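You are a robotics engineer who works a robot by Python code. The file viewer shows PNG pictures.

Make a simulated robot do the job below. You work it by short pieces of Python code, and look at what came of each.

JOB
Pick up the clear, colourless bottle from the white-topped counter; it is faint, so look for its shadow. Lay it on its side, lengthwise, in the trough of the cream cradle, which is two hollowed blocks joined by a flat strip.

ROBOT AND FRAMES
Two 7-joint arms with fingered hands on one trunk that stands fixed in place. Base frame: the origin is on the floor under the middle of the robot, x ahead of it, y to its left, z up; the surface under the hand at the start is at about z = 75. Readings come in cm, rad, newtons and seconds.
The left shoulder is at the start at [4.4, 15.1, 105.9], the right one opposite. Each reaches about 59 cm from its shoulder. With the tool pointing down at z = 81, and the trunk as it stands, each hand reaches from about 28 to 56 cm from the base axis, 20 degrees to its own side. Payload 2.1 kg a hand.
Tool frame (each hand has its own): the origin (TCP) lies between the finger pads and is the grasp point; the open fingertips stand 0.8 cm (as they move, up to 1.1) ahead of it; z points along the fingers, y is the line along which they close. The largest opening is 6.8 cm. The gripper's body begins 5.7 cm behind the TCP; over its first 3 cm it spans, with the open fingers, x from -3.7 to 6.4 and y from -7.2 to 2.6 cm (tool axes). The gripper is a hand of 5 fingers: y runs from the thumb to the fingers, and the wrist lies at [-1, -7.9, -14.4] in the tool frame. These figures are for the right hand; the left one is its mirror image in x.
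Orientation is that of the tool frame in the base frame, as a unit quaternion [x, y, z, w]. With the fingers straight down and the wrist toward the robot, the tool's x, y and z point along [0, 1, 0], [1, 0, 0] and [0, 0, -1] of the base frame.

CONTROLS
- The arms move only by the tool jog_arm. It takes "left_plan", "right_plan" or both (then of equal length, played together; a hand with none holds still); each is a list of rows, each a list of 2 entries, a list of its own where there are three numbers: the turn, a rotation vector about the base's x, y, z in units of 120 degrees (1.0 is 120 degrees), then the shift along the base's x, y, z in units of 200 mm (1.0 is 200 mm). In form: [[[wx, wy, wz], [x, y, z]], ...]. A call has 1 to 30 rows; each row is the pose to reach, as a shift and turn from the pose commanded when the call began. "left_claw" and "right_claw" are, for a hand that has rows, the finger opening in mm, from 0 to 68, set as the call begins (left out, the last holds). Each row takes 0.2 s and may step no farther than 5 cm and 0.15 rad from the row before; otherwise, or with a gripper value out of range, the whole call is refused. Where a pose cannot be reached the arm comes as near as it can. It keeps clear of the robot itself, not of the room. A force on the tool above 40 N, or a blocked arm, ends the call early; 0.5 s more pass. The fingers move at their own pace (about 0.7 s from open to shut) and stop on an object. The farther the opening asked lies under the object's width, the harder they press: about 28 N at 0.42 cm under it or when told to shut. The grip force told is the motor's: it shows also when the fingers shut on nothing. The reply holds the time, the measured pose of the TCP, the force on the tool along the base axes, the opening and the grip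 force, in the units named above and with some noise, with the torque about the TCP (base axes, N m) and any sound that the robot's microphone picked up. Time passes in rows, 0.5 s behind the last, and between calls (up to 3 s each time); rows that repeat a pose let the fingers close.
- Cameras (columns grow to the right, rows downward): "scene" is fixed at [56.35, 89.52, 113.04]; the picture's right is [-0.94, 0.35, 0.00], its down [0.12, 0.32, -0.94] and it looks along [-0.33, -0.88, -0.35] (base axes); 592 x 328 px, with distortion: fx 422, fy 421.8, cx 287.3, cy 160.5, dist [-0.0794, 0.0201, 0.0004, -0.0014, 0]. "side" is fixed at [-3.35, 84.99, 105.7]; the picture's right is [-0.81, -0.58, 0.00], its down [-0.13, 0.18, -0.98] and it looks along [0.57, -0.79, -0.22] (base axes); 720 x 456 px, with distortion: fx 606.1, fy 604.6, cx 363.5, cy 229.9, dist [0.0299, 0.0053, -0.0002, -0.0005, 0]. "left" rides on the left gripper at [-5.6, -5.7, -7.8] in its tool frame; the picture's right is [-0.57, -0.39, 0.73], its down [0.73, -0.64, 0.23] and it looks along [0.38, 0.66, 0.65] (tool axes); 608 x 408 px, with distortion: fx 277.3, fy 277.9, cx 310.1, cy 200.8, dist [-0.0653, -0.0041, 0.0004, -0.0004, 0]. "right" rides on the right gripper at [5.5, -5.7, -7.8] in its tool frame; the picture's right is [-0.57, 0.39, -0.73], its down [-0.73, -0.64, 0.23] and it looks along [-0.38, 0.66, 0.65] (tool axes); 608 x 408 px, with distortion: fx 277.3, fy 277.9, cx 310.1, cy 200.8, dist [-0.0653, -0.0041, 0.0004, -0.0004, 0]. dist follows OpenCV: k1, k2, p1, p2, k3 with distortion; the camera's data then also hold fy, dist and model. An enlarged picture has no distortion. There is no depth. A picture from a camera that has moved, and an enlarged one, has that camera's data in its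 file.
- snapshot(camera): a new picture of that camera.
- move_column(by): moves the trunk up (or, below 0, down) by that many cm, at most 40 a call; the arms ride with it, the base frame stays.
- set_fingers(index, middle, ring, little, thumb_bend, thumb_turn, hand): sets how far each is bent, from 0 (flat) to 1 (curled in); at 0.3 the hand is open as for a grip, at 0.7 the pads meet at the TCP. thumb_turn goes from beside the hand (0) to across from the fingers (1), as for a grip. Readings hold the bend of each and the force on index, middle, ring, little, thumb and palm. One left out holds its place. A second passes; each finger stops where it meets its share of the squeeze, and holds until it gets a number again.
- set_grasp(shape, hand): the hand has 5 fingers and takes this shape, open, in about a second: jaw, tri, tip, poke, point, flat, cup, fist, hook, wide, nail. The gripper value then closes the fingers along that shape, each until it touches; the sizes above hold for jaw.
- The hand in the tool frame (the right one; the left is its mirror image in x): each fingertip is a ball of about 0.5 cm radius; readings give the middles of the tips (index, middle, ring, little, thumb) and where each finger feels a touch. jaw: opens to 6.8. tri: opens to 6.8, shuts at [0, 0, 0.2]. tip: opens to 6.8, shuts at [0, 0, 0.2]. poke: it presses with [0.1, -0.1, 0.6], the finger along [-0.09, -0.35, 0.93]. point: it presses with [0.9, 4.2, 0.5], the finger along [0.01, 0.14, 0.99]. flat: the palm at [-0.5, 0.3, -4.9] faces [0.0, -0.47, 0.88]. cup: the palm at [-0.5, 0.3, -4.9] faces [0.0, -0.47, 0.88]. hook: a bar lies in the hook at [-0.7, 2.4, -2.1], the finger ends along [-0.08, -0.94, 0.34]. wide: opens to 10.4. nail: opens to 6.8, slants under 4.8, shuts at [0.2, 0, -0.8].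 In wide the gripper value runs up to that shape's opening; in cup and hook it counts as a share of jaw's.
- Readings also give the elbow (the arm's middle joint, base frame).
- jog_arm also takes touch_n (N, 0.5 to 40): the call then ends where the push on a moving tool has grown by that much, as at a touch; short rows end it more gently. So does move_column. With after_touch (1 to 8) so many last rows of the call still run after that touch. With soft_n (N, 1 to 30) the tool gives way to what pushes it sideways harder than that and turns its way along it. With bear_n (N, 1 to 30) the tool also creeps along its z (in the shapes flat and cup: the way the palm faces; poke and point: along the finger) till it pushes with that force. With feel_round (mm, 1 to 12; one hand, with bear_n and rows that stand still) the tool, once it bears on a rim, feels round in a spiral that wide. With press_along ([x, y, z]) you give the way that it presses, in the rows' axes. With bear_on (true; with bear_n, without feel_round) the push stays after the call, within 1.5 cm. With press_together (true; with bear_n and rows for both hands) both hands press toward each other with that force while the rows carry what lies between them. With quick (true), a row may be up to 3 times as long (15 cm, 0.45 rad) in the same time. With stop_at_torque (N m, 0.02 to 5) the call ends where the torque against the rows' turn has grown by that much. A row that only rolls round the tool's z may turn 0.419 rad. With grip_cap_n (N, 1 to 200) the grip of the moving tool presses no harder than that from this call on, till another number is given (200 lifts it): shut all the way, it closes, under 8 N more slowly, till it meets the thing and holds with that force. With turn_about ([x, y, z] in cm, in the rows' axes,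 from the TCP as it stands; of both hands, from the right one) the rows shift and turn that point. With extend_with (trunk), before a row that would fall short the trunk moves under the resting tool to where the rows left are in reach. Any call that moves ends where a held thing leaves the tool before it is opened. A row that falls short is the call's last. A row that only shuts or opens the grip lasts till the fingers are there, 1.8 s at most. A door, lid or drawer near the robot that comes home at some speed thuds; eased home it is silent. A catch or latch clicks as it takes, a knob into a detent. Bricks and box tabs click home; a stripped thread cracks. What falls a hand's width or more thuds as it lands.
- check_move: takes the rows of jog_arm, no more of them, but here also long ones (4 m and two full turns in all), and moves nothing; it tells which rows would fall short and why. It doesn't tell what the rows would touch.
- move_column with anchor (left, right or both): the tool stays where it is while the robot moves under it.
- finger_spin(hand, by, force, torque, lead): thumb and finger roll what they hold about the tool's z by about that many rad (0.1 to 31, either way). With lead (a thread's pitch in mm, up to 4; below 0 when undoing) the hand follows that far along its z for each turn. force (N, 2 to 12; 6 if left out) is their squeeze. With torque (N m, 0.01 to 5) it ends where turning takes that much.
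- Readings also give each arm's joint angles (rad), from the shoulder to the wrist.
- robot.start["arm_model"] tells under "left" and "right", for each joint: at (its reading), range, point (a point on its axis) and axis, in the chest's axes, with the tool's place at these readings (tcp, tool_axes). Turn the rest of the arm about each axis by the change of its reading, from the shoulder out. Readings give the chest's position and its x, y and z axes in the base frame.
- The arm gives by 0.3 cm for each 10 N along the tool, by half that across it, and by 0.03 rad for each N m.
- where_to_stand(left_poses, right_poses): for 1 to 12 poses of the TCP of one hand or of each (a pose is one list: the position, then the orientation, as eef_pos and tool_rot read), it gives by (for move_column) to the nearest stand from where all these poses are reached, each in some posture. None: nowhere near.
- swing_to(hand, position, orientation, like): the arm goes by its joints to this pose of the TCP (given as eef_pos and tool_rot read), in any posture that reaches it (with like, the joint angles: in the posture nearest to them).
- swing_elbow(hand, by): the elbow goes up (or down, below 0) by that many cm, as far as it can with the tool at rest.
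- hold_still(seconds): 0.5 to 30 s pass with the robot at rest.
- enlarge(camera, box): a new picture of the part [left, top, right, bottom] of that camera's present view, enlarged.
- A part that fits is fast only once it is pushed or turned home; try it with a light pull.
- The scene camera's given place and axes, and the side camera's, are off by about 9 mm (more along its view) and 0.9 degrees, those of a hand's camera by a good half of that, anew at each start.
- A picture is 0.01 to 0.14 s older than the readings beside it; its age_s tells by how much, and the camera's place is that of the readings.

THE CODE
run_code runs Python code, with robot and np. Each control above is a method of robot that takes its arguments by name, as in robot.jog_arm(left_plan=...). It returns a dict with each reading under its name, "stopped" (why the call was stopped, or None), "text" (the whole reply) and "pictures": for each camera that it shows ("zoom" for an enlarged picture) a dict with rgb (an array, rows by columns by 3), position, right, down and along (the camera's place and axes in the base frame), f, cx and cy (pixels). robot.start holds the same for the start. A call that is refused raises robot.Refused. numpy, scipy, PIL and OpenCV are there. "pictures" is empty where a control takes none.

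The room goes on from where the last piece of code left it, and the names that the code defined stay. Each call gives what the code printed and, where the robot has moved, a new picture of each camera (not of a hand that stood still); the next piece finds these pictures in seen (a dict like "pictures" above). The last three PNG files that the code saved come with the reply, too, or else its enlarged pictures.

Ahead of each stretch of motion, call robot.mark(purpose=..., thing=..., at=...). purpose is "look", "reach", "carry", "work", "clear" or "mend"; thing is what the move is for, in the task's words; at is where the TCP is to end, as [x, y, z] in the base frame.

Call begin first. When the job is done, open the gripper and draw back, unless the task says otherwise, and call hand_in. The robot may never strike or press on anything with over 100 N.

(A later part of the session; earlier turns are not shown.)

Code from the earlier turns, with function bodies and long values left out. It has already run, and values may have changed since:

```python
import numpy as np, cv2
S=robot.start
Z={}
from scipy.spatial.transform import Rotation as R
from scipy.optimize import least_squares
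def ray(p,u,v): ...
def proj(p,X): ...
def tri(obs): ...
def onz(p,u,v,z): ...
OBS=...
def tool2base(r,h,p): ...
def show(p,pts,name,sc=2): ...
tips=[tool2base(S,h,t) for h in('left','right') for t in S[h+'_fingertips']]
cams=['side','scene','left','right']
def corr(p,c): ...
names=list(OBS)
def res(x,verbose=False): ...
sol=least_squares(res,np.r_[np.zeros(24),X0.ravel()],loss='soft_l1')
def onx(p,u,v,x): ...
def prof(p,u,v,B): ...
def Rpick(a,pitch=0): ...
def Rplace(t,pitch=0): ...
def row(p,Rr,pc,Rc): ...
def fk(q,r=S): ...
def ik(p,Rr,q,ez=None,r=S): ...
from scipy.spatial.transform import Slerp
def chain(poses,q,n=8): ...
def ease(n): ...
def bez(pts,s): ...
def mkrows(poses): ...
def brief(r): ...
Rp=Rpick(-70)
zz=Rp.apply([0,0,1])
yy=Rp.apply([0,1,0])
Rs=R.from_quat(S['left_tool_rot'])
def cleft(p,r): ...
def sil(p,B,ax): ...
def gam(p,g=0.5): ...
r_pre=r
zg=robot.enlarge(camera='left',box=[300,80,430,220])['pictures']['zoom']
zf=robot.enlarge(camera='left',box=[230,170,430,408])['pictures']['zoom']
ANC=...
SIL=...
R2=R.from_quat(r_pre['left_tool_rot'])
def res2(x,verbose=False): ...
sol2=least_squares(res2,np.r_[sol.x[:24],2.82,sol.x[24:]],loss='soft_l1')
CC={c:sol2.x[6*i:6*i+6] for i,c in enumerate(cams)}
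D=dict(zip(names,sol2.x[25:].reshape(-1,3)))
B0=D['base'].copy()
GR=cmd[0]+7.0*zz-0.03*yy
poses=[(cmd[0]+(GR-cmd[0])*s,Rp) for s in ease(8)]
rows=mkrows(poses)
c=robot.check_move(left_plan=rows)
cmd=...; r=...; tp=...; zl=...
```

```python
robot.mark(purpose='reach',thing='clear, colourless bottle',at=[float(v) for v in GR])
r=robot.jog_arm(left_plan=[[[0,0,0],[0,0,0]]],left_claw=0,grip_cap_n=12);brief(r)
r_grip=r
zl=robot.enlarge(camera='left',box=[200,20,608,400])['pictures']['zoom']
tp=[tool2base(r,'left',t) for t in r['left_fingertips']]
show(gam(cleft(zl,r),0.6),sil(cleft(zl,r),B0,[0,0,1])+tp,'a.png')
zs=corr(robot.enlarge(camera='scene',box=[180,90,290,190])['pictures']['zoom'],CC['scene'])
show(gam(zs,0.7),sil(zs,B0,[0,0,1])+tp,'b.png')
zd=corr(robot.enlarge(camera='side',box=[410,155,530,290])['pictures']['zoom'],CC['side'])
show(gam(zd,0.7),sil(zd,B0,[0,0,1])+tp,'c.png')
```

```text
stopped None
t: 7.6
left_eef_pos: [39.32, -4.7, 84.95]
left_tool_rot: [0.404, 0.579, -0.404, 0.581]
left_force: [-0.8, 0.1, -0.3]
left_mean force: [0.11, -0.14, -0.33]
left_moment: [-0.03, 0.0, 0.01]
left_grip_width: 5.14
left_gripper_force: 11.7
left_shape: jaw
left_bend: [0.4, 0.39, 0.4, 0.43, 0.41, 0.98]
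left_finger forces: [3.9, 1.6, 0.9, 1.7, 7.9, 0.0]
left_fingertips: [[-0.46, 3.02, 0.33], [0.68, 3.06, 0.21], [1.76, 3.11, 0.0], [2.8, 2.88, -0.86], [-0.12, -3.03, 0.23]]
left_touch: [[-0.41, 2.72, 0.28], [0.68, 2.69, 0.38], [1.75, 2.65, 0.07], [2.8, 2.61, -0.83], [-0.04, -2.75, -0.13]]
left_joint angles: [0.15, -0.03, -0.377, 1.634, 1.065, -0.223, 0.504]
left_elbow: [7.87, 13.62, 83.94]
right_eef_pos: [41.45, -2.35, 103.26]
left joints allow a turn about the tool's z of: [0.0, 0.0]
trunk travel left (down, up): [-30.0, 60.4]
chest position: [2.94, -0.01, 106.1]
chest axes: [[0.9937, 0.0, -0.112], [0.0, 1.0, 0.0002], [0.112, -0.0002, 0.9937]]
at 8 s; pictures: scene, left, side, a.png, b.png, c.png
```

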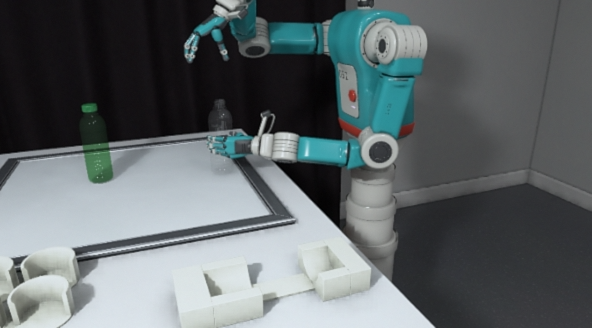

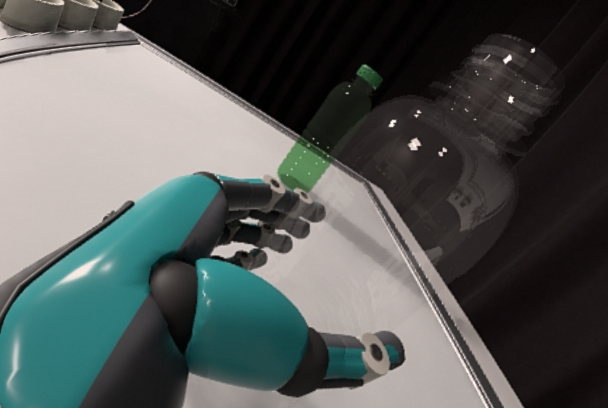

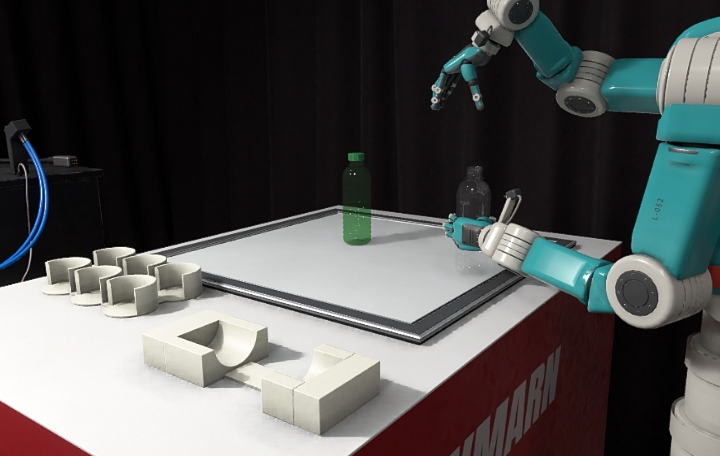

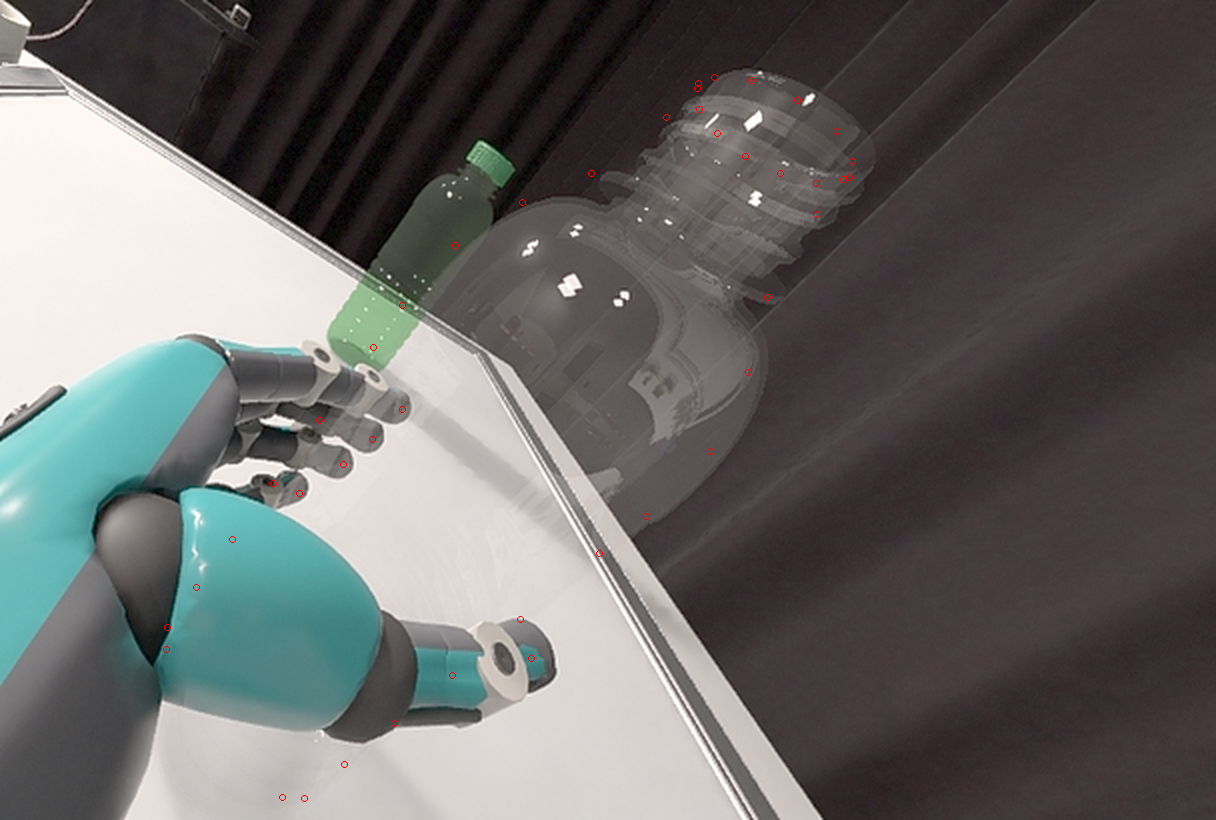

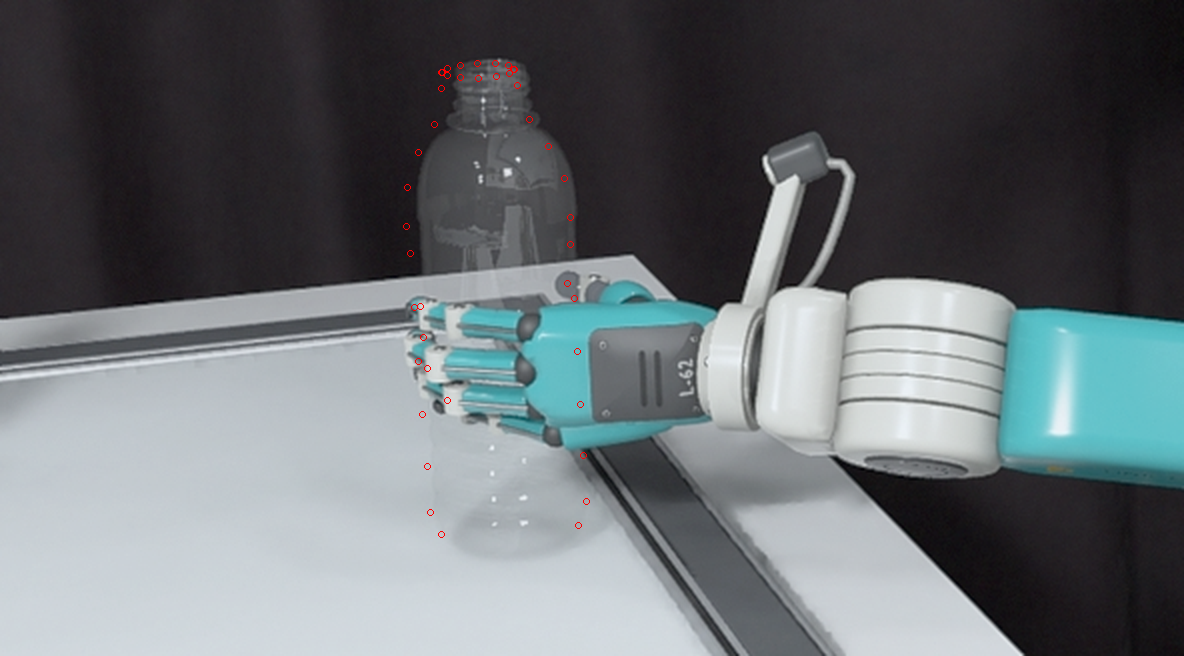

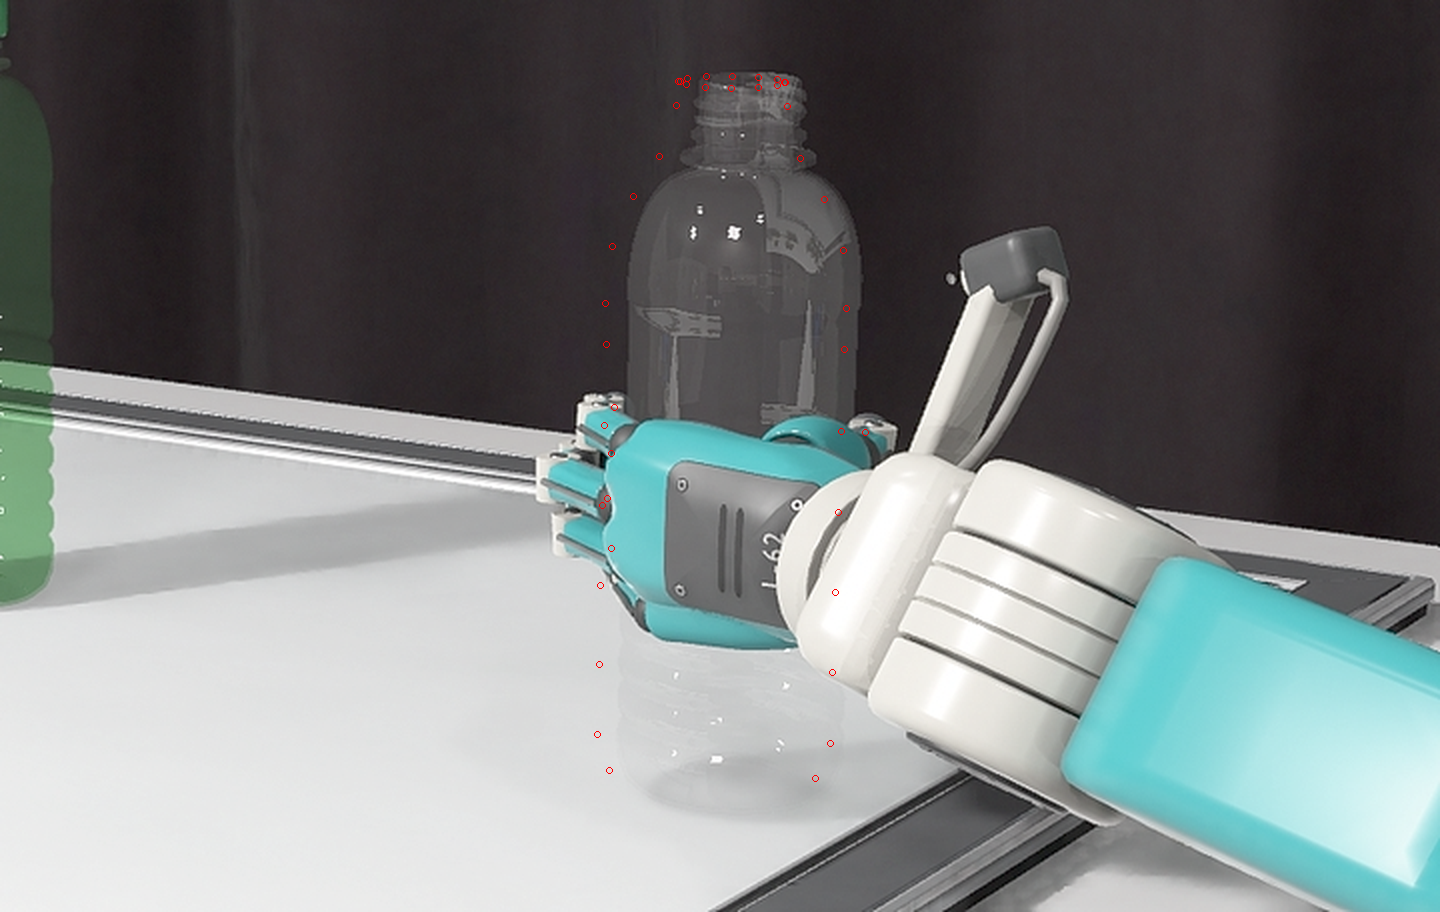

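```python
TT=8
RL=Rplace(TT);H=np.array([41.6,42.05,90.5])
ctrl=[cmd[0],cmd[0]+[0,0,6.5],H+[-1.5,-22,0],H]
sl=Slerp([0,1],R.concatenate([cmd[1],RL]))
n=26;ss=ease(n)
def sm(x):x=np.clip(x,0,1);return x*x*(3-2*x)
tt=np.linspace(0,1,n+1)[1:]
poses=[(bez(ctrl,s),sl(sm((t-0.15)/0.85))) for s,t in zip(ss,tt)]
rows=mkrows(poses)
rt=np.array([tool2base(r,'right',t) for t in r['right_fingertips']]) if 'right_fingertips' in r else np.array(tips[5:])
for p,q in poses[:14]:
    top=p+q.apply([-8.8,0,-.2]);bot=p+q.apply([8.7,0,-.2]);ax=q.apply([1,0,0])
    print(p.round(1),'top',top.round(1),'d right',np.linalg.norm(rt-top,axis=1).min().round(1),'low',(bot[2]-2.8*np.sqrt(1-ax[2]**2)).round(1))
c=robot.check_move(left_plan=rows);print(c['text'])
if 'every row is in reach' in c['text']:
    robot.mark(purpose='carry',thing='clear, colourless bottle',at=[float(v) for v in H])
    r=robot.jog_arm(left_plan=rows);cmd=list(poses[-1]);brief(r);print(cmd[0],cmd[1].as_quat())
```

```text
max step 3.41 0.134
[39.6 -4.7 84.8] top [39.5 -4.5 93.6] d right 10.0 low 76.1
[39.6 -4.7 85. ] top [39.5 -4.5 93.8] d right 9.8 low 76.3
[39.6 -4.6 85.4] top [39.5 -4.4 94.2] d right 9.4 low 76.7
[39.6 -4.4 85.9] top [39.6 -4.2 94.7] d right 8.9 low 77.2
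[39.6 -4.  86.4] top [39.6 -3.9 95.2] d right 8.4 low 77.7
[39.6 -3.4 87. ] top [39.9 -3.5 95.8] d right 7.8 low 78.2
[39.7 -2.5 87.5] top [40.2 -2.8 96.3] d right 7.3 low 78.6
[39.7 -1.2 88.1] top [40.7 -1.9 96.8] d right 7.1 low 79.1
[39.7  0.4 88.6] top [41.3 -0.6 97.2] d right 7.1 low 79.5
[39.8  2.4 89.1] top [41.9  1.1 97.5] d right 7.1 low 80.0
[39.9  4.7 89.5] top [42.7  3.1 97.6] d right 7.8 low 80.4
[39.9  7.4 89.8] top [43.6  5.5 97.6] d right 9.4 low 80.9
[40.  10.4 90. ] top [44.4  8.2 97.3] d right 11.7 low 81.4
[40.2 13.6 90.2] top [45.3 11.2 97. ] d right 14.5 low 82.0
every row is in reach
left fingertips at the last pose, as now bent (base frame): [[41.8, 45.0, 90.7], [40.7, 45.1, 90.7], [39.6, 45.0, 91.0], [38.6, 44.7, 91.9], [41.5, 39.0, 90.0]]
stopped None
t: 15.1
left_eef_pos: [41.59, 41.85, 90.71]
left_tool_rot: [0.0, 0.997, 0.072, 0.0]
left_force: [0.6, 1.0, -0.2]
left_moment: [-0.02, -0.01, 0.01]
left_grip_width: 4.8
left_gripper_force: 11.5
left_shape: jaw
left_bend: [0.41, 0.41, 0.41, 0.43, 0.45, 1.0]
left_finger forces: [5.9, 2.7, 1.7, 0.4, 10.7, 0.0]
left_fingertips: [[-0.46, 2.89, 0.29], [0.67, 3.03, 0.3], [1.76, 3.03, 0.09], [2.8, 2.88, -0.86], [0.13, -2.81, 0.13]]
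left_touch: [[-0.44, 2.74, 0.33], [0.72, 2.75, 0.31], [1.79, 2.74, 0.12], [2.84, 2.6, -0.77], [0.1, -2.53, 0.12]]
left_joint angles: [1.23, 0.801, -0.716, 1.0, 0.215, -1.731, 1.403]
left_elbow: [20.04, 29.74, 100.49]
right_eef_pos: [41.44, -2.07, 103.22]
left joints allow a turn about the tool's z of: [1.92, -0.349]
trunk travel left (down, up): [-30.0, 60.4]
chest position: [2.96, 0.13, 106.08]
chest axes: [[0.9936, -0.0002, -0.1128], [0.0, 1.0, -0.0015], [0.1128, 0.0015, 0.9936]]
[41.6  42.05 90.5 ] [-1.38777878e-16  9.97564050e-01  6.97564737e-02 -2.77555756e-17]
at 15 s; pictures: scene, left, side
```

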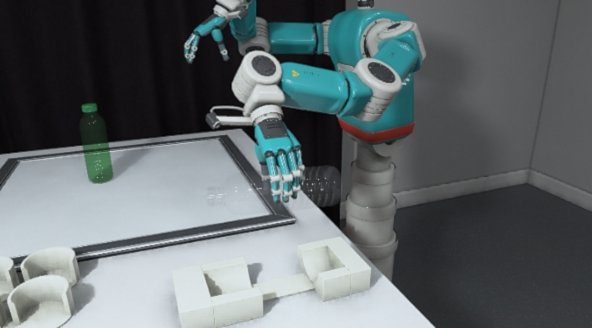

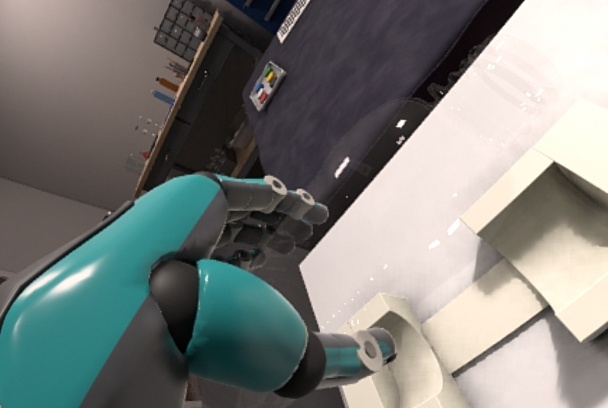

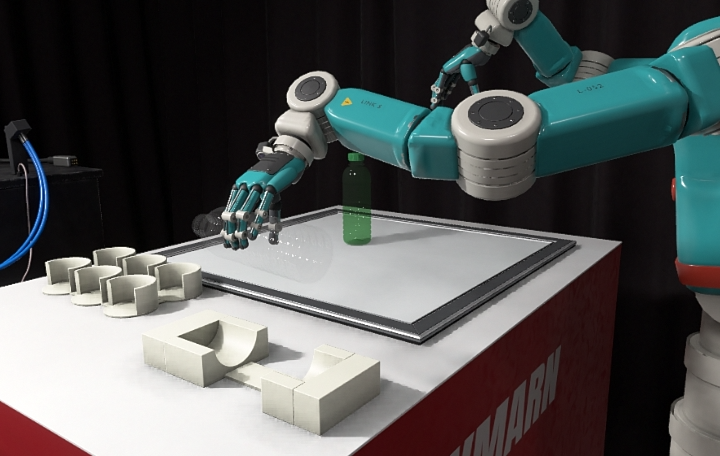

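```python
r_h=r
Rh=R.from_quat(r['left_tool_rot']);ph=np.array(r['left_eef_pos'])
Bh=ph+Rh.apply([8.65,0.05,-0.1]);axh=Rh.apply([-1,0,0])
tp=[tool2base(r,'left',t) for t in r['left_fingertips']]
def lc(p,sig=12,k=4):
    g=cv2.cvtColor(p['rgb'],cv2.COLOR_RGB2GRAY).astype(np.float32)
    g=255*(g/255)**0.7
    b=cv2.medianBlur(g.astype(np.uint8),41).astype(np.float32)
    o=np.clip(0.5*g+64+k*np.clip(cv2.GaussianBlur(g,(0,0),0.8)-b,-15,15),0,255).astype(np.uint8)
    q=dict(p);q['rgb']=np.dstack([o]*3);return q
hs=corr(robot.enlarge(camera='scene',box=[195,150,355,235])['pictures']['zoom'],CC['scene'])
show(lc(hs),sil(hs,Bh,axh)+tp,'a.png')
hd=corr(robot.enlarge(camera='side',box=[180,190,350,300])['pictures']['zoom'],CC['side'])
show(lc(hd),sil(hd,Bh,axh)+tp,'b.png')
hl=cleft(robot.enlarge(camera='left',box=[200,20,608,400])['pictures']['zoom'],r)
cr=[D[k] for k in D if k[0] in 'AB' and k!='base']
show(lc(hl),sil(hl,Bh,axh)+tp+cr,'c.png')
```

```text
at 15 s; pictures: a.png, b.png, c.png
```

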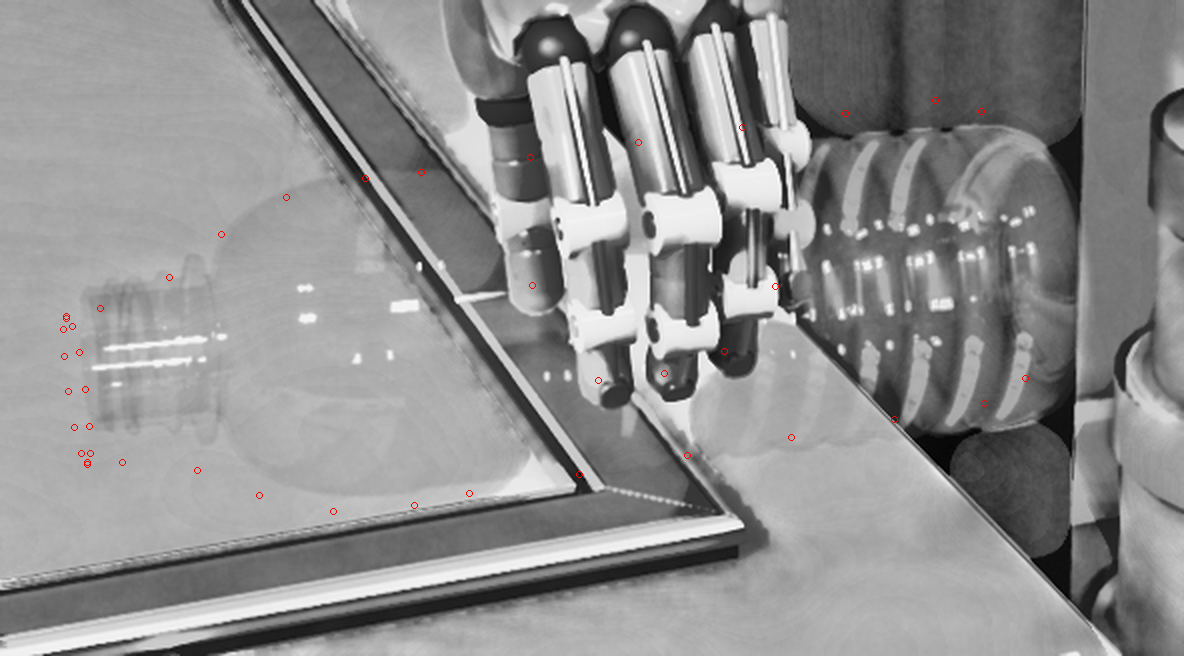

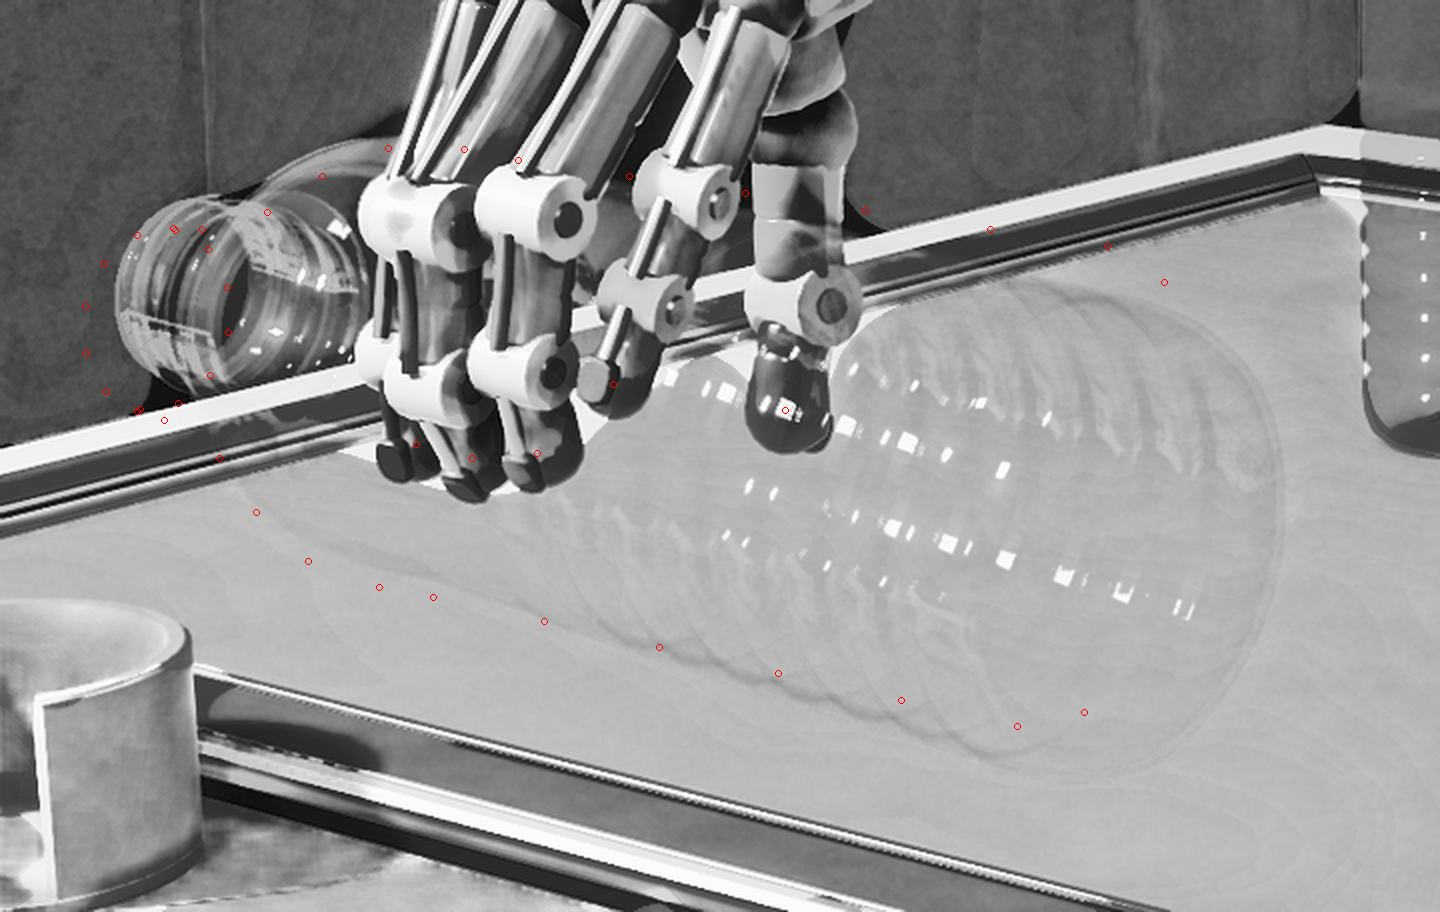

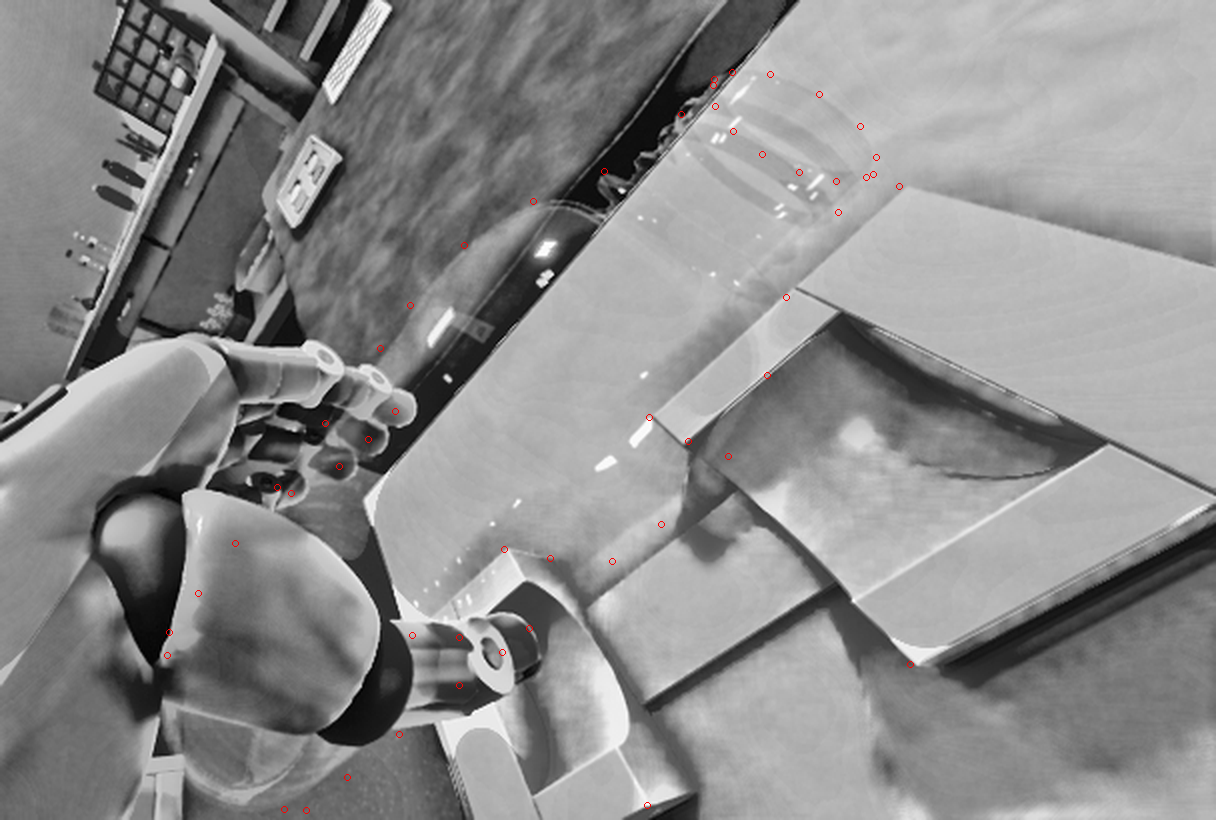

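```python
PP=np.array([(0,0),(0,2.05),(0.15,2.35),(0.45,2.62),(1.0,2.8),(12,2.8),(12.8,2.8),(13.4,2.70),(14.0,2.52),(14.6,2.2),(15.1,1.7),(15.35,1.2),(17.37,1.25),(17.37,0)])
from matplotlib.path import Path as MP
```

```text
Traceback (most recent call last):
  File "code19", line 3, in <module>
    from matplotlib.path import Path as MP
ModuleNotFoundError: No module named 'matplotlib'
at 15 s; pictures: none, as the robot has not moved
```

```python
def sdf2(Q):
    a=PP[:-1];b=PP[1:];ab=b-a
    t=np.clip(((Q[:,None]-a)*ab).sum(2)/(ab*ab).sum(1),0,1)
    d=np.linalg.norm(Q[:,None]-(a+t[...,None]*ab),axis=2).min(1)
    ins=(Q[:,0]>0)&(Q[:,0]<17.37)&(Q[:,1]<np.interp(Q[:,0],PP[1:-1,0],PP[1:-1,1]))
    return np.where(ins,-d,d)
def raysdf(p,u,v,B,ax):
    o,d=ray(p,u,v);t0=(B+8.7*ax-o)@d
    X=o+np.outer(t0+np.linspace(-10,10,801),d)-B
    h=X@ax;rr=np.linalg.norm(X-np.outer(h,ax),axis=1)
    return sdf2(np.c_[h,rr]).min()
def fitb(SILS,MOU,B,ax,verbose=True):
    def unp(x):
        a=ax+np.array([0,x[3],x[4]]);a/=np.linalg.norm(a);return B+x[:3],a
    def f(x):
        b,a=unp(x);e=[raysdf(p,u/2,v/2,b,a) for p,u,v in SILS]
        for p,u,v in MOU:
            m=b+17.37*a;e+=list((proj(p,m)[0]-[u/2,v/2])*np.linalg.norm(m-p['position'])/p['f'])
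        return np.array(e)
    s=least_squares(f,np.zeros(5),diff_step=None,x_scale=[1,1,1,.1,.1],loss='soft_l1',f_scale=0.1)
    if verbose:print(s.fun.round(2))
    return unp(s.x)
SILS=[(hs,400,172),(hs,890,128),(hs,1000,127),(hs,380,495),(hs,840,445),(hs,940,433),(hs,1078,280),
(hd,400,570),(hd,540,618),(hd,650,650),(hd,830,702),(hd,990,757),(hd,1050,282),(hd,380,140),(hd,1283,520),(hd,116,295),
(hl,430,295),(hl,500,225),(hl,770,75),(hl,860,126)]
MOU=[(hs,90,361),(hl,795,126)]
Bf,af=fitb(SILS,MOU,Bh,axh)
print('base',Bf.round(2),'axis',af.round(3),'mouth',(Bf+17.37*af).round(2),'mid',(Bf+8.685*af).round(2))
print('tool',Rh.inv().apply(Bf+8.685*af-ph).round(2),Rh.inv().apply(af).round(3))
show(lc(hs),sil(hs,Bf,af),'a.png');show(lc(hd),sil(hd,Bf,af),'b.png')
```

```text
[-0.08  0.01  0.07  0.01  0.04  0.02  0.08 -0.06  0.   -0.02 -0.06 -0.
 -0.1  -0.02  0.05 -0.01 -0.08  0.06  0.03  0.   -0.13 -0.03 -0.03  0.13]
base [32.77 42.04 90.31] axis [ 0.998 -0.033  0.049] mouth [50.11 41.47 91.16] mid [41.44 41.75 90.74]
tool [ 0.15 -0.09 -0.04] [-0.998 -0.026 -0.054]
at 15 s; pictures: a.png, b.png
```

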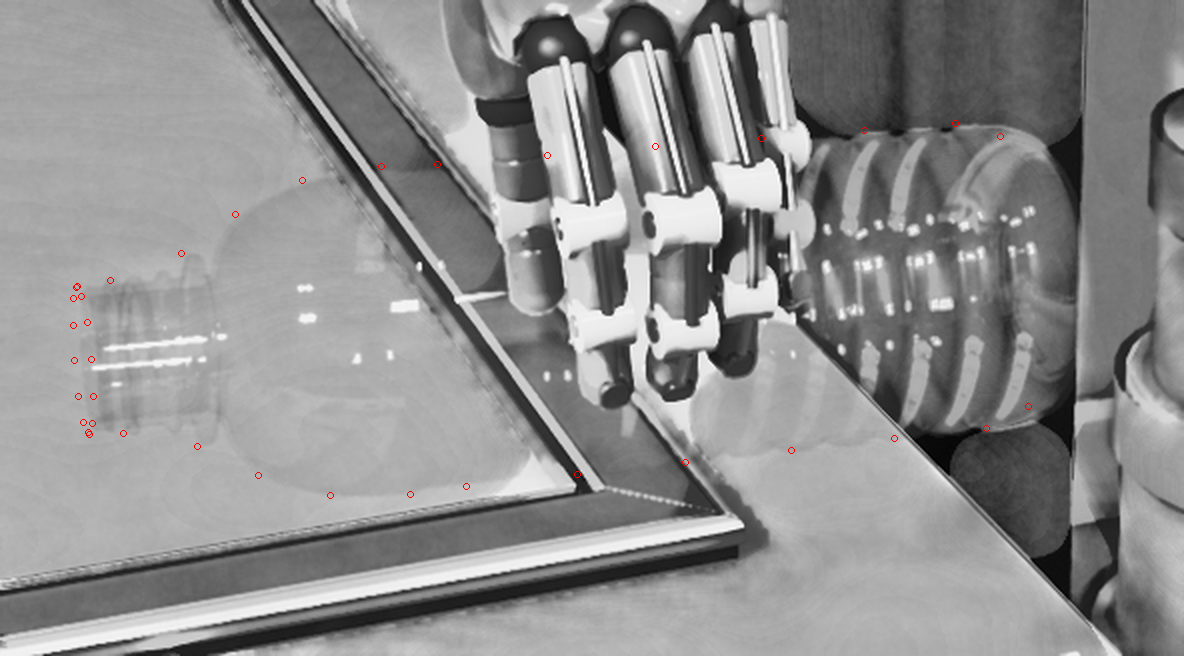

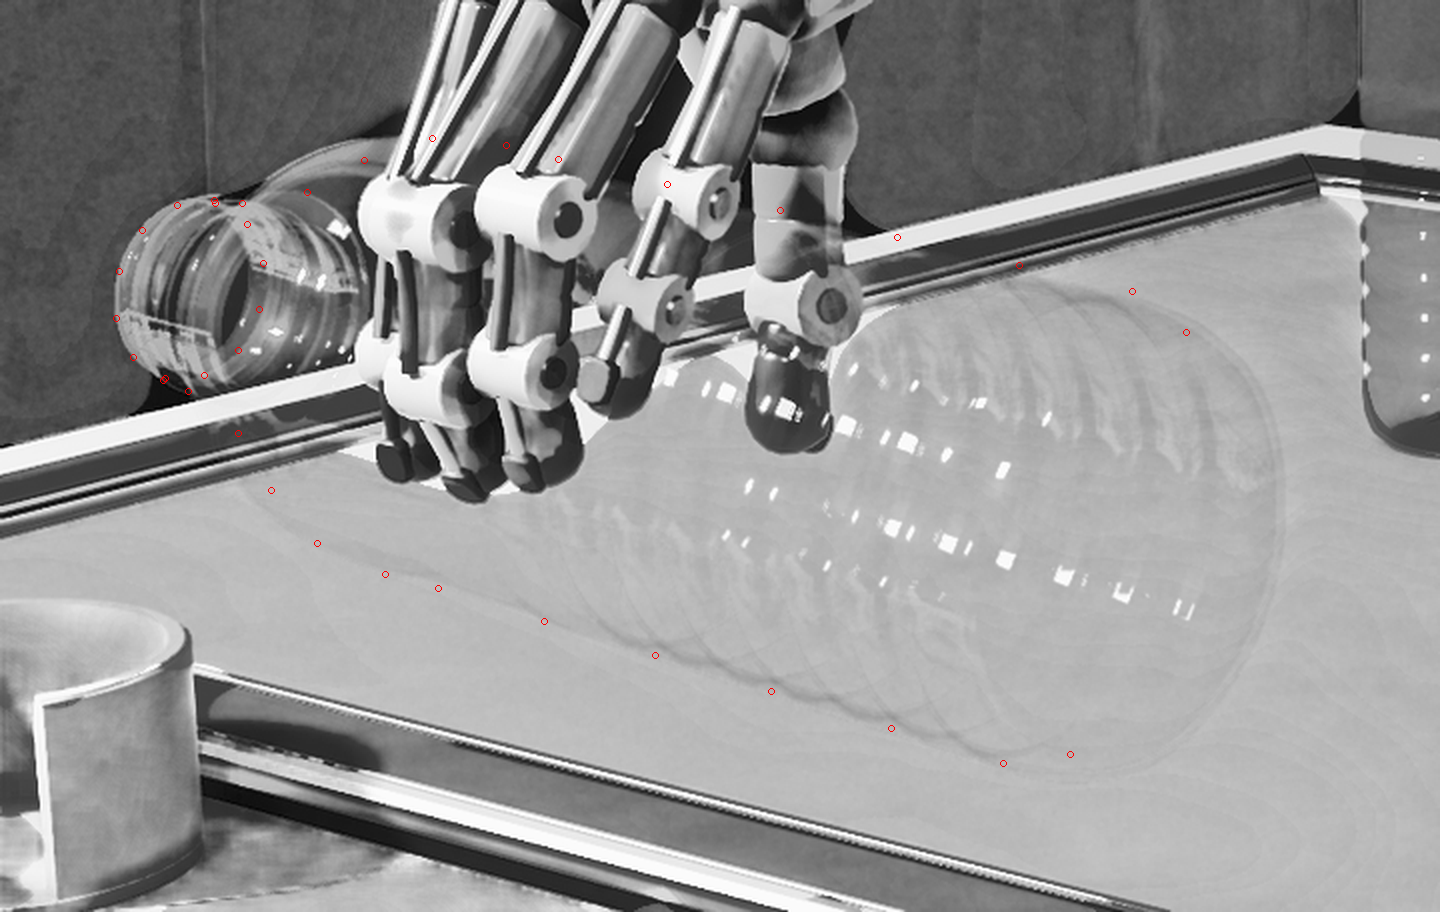

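```python
robot.mark(purpose='carry',thing='clear, colourless bottle',at=[41.6,42.05,83.5])
r=robot.move_column(by=-7);brief(r)
r_c=r
Rc=R.from_quat(r['left_tool_rot']);pc=np.array(r['left_eef_pos'])
Bc=pc+(Rc*Rh.inv()).apply(Bf-ph);ac=(Rc*Rh.inv()).apply(af)
print(Bc.round(2),ac.round(3))
D_cr=[D[k] for k in D if k[0] in 'AB' and k!='base']
hs=corr(robot.enlarge(camera='scene',box=[165,195,380,328])['pictures']['zoom'],CC['scene'])
show(lc(hs),sil(hs,Bc,ac)+D_cr,'a.png')
hd=corr(robot.enlarge(camera='side',box=[135,260,395,440])['pictures']['zoom'],CC['side'])
show(lc(hd),sil(hd,Bc,ac)+D_cr,'b.png')
hl=cleft(robot.enlarge(camera='left',box=[200,20,608,400])['pictures']['zoom'],r)
show(lc(hl),sil(hl,Bc,ac)+D_cr,'c.png')
```

```text
stopped None
t: 16.6
left_eef_pos: [41.29, 41.97, 83.64]
left_tool_rot: [0.0, 0.997, 0.073, -0.001]
left_force: [-1.1, 0.1, -0.2]
left_moment: [-0.04, -0.01, 0.01]
left_grip_width: 4.92
left_gripper_force: 12.4
left_shape: jaw
left_bend: [0.41, 0.41, 0.41, 0.45, 0.44, 0.99]
left_finger forces: [6.5, 2.2, 1.2, 0.7, 10.6, 0.0]
left_fingertips: [[-0.46, 2.98, 0.24], [0.65, 2.89, 0.25], [1.77, 2.96, 0.07], [2.73, 2.81, -0.84], [-0.01, -2.77, 0.21]]
left_touch: [[-0.47, 2.7, 0.32], [0.73, 2.68, 0.35], [1.77, 2.59, 0.09], [2.75, 2.63, -0.7], [0.04, -2.66, 0.11]]
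left_joint angles: [1.101, 0.665, -0.25, 1.096, -0.161, -1.784, 1.182]
left_elbow: [21.18, 28.01, 90.46]
right_eef_pos: [41.34, -2.18, 96.2]
trunk travel left (down, up): [-23.0, 67.4]
chest position: [3.89, 0.11, 98.99]
chest axes: [[0.9881, -0.0002, -0.1539], [0.0, 1.0, -0.0015], [0.1539, 0.0015, 0.9881]]
[32.47 42.16 83.26] [ 0.998 -0.033  0.047]
at 17 s; pictures: scene, right, left, side, a.png, b.png, c.png
```

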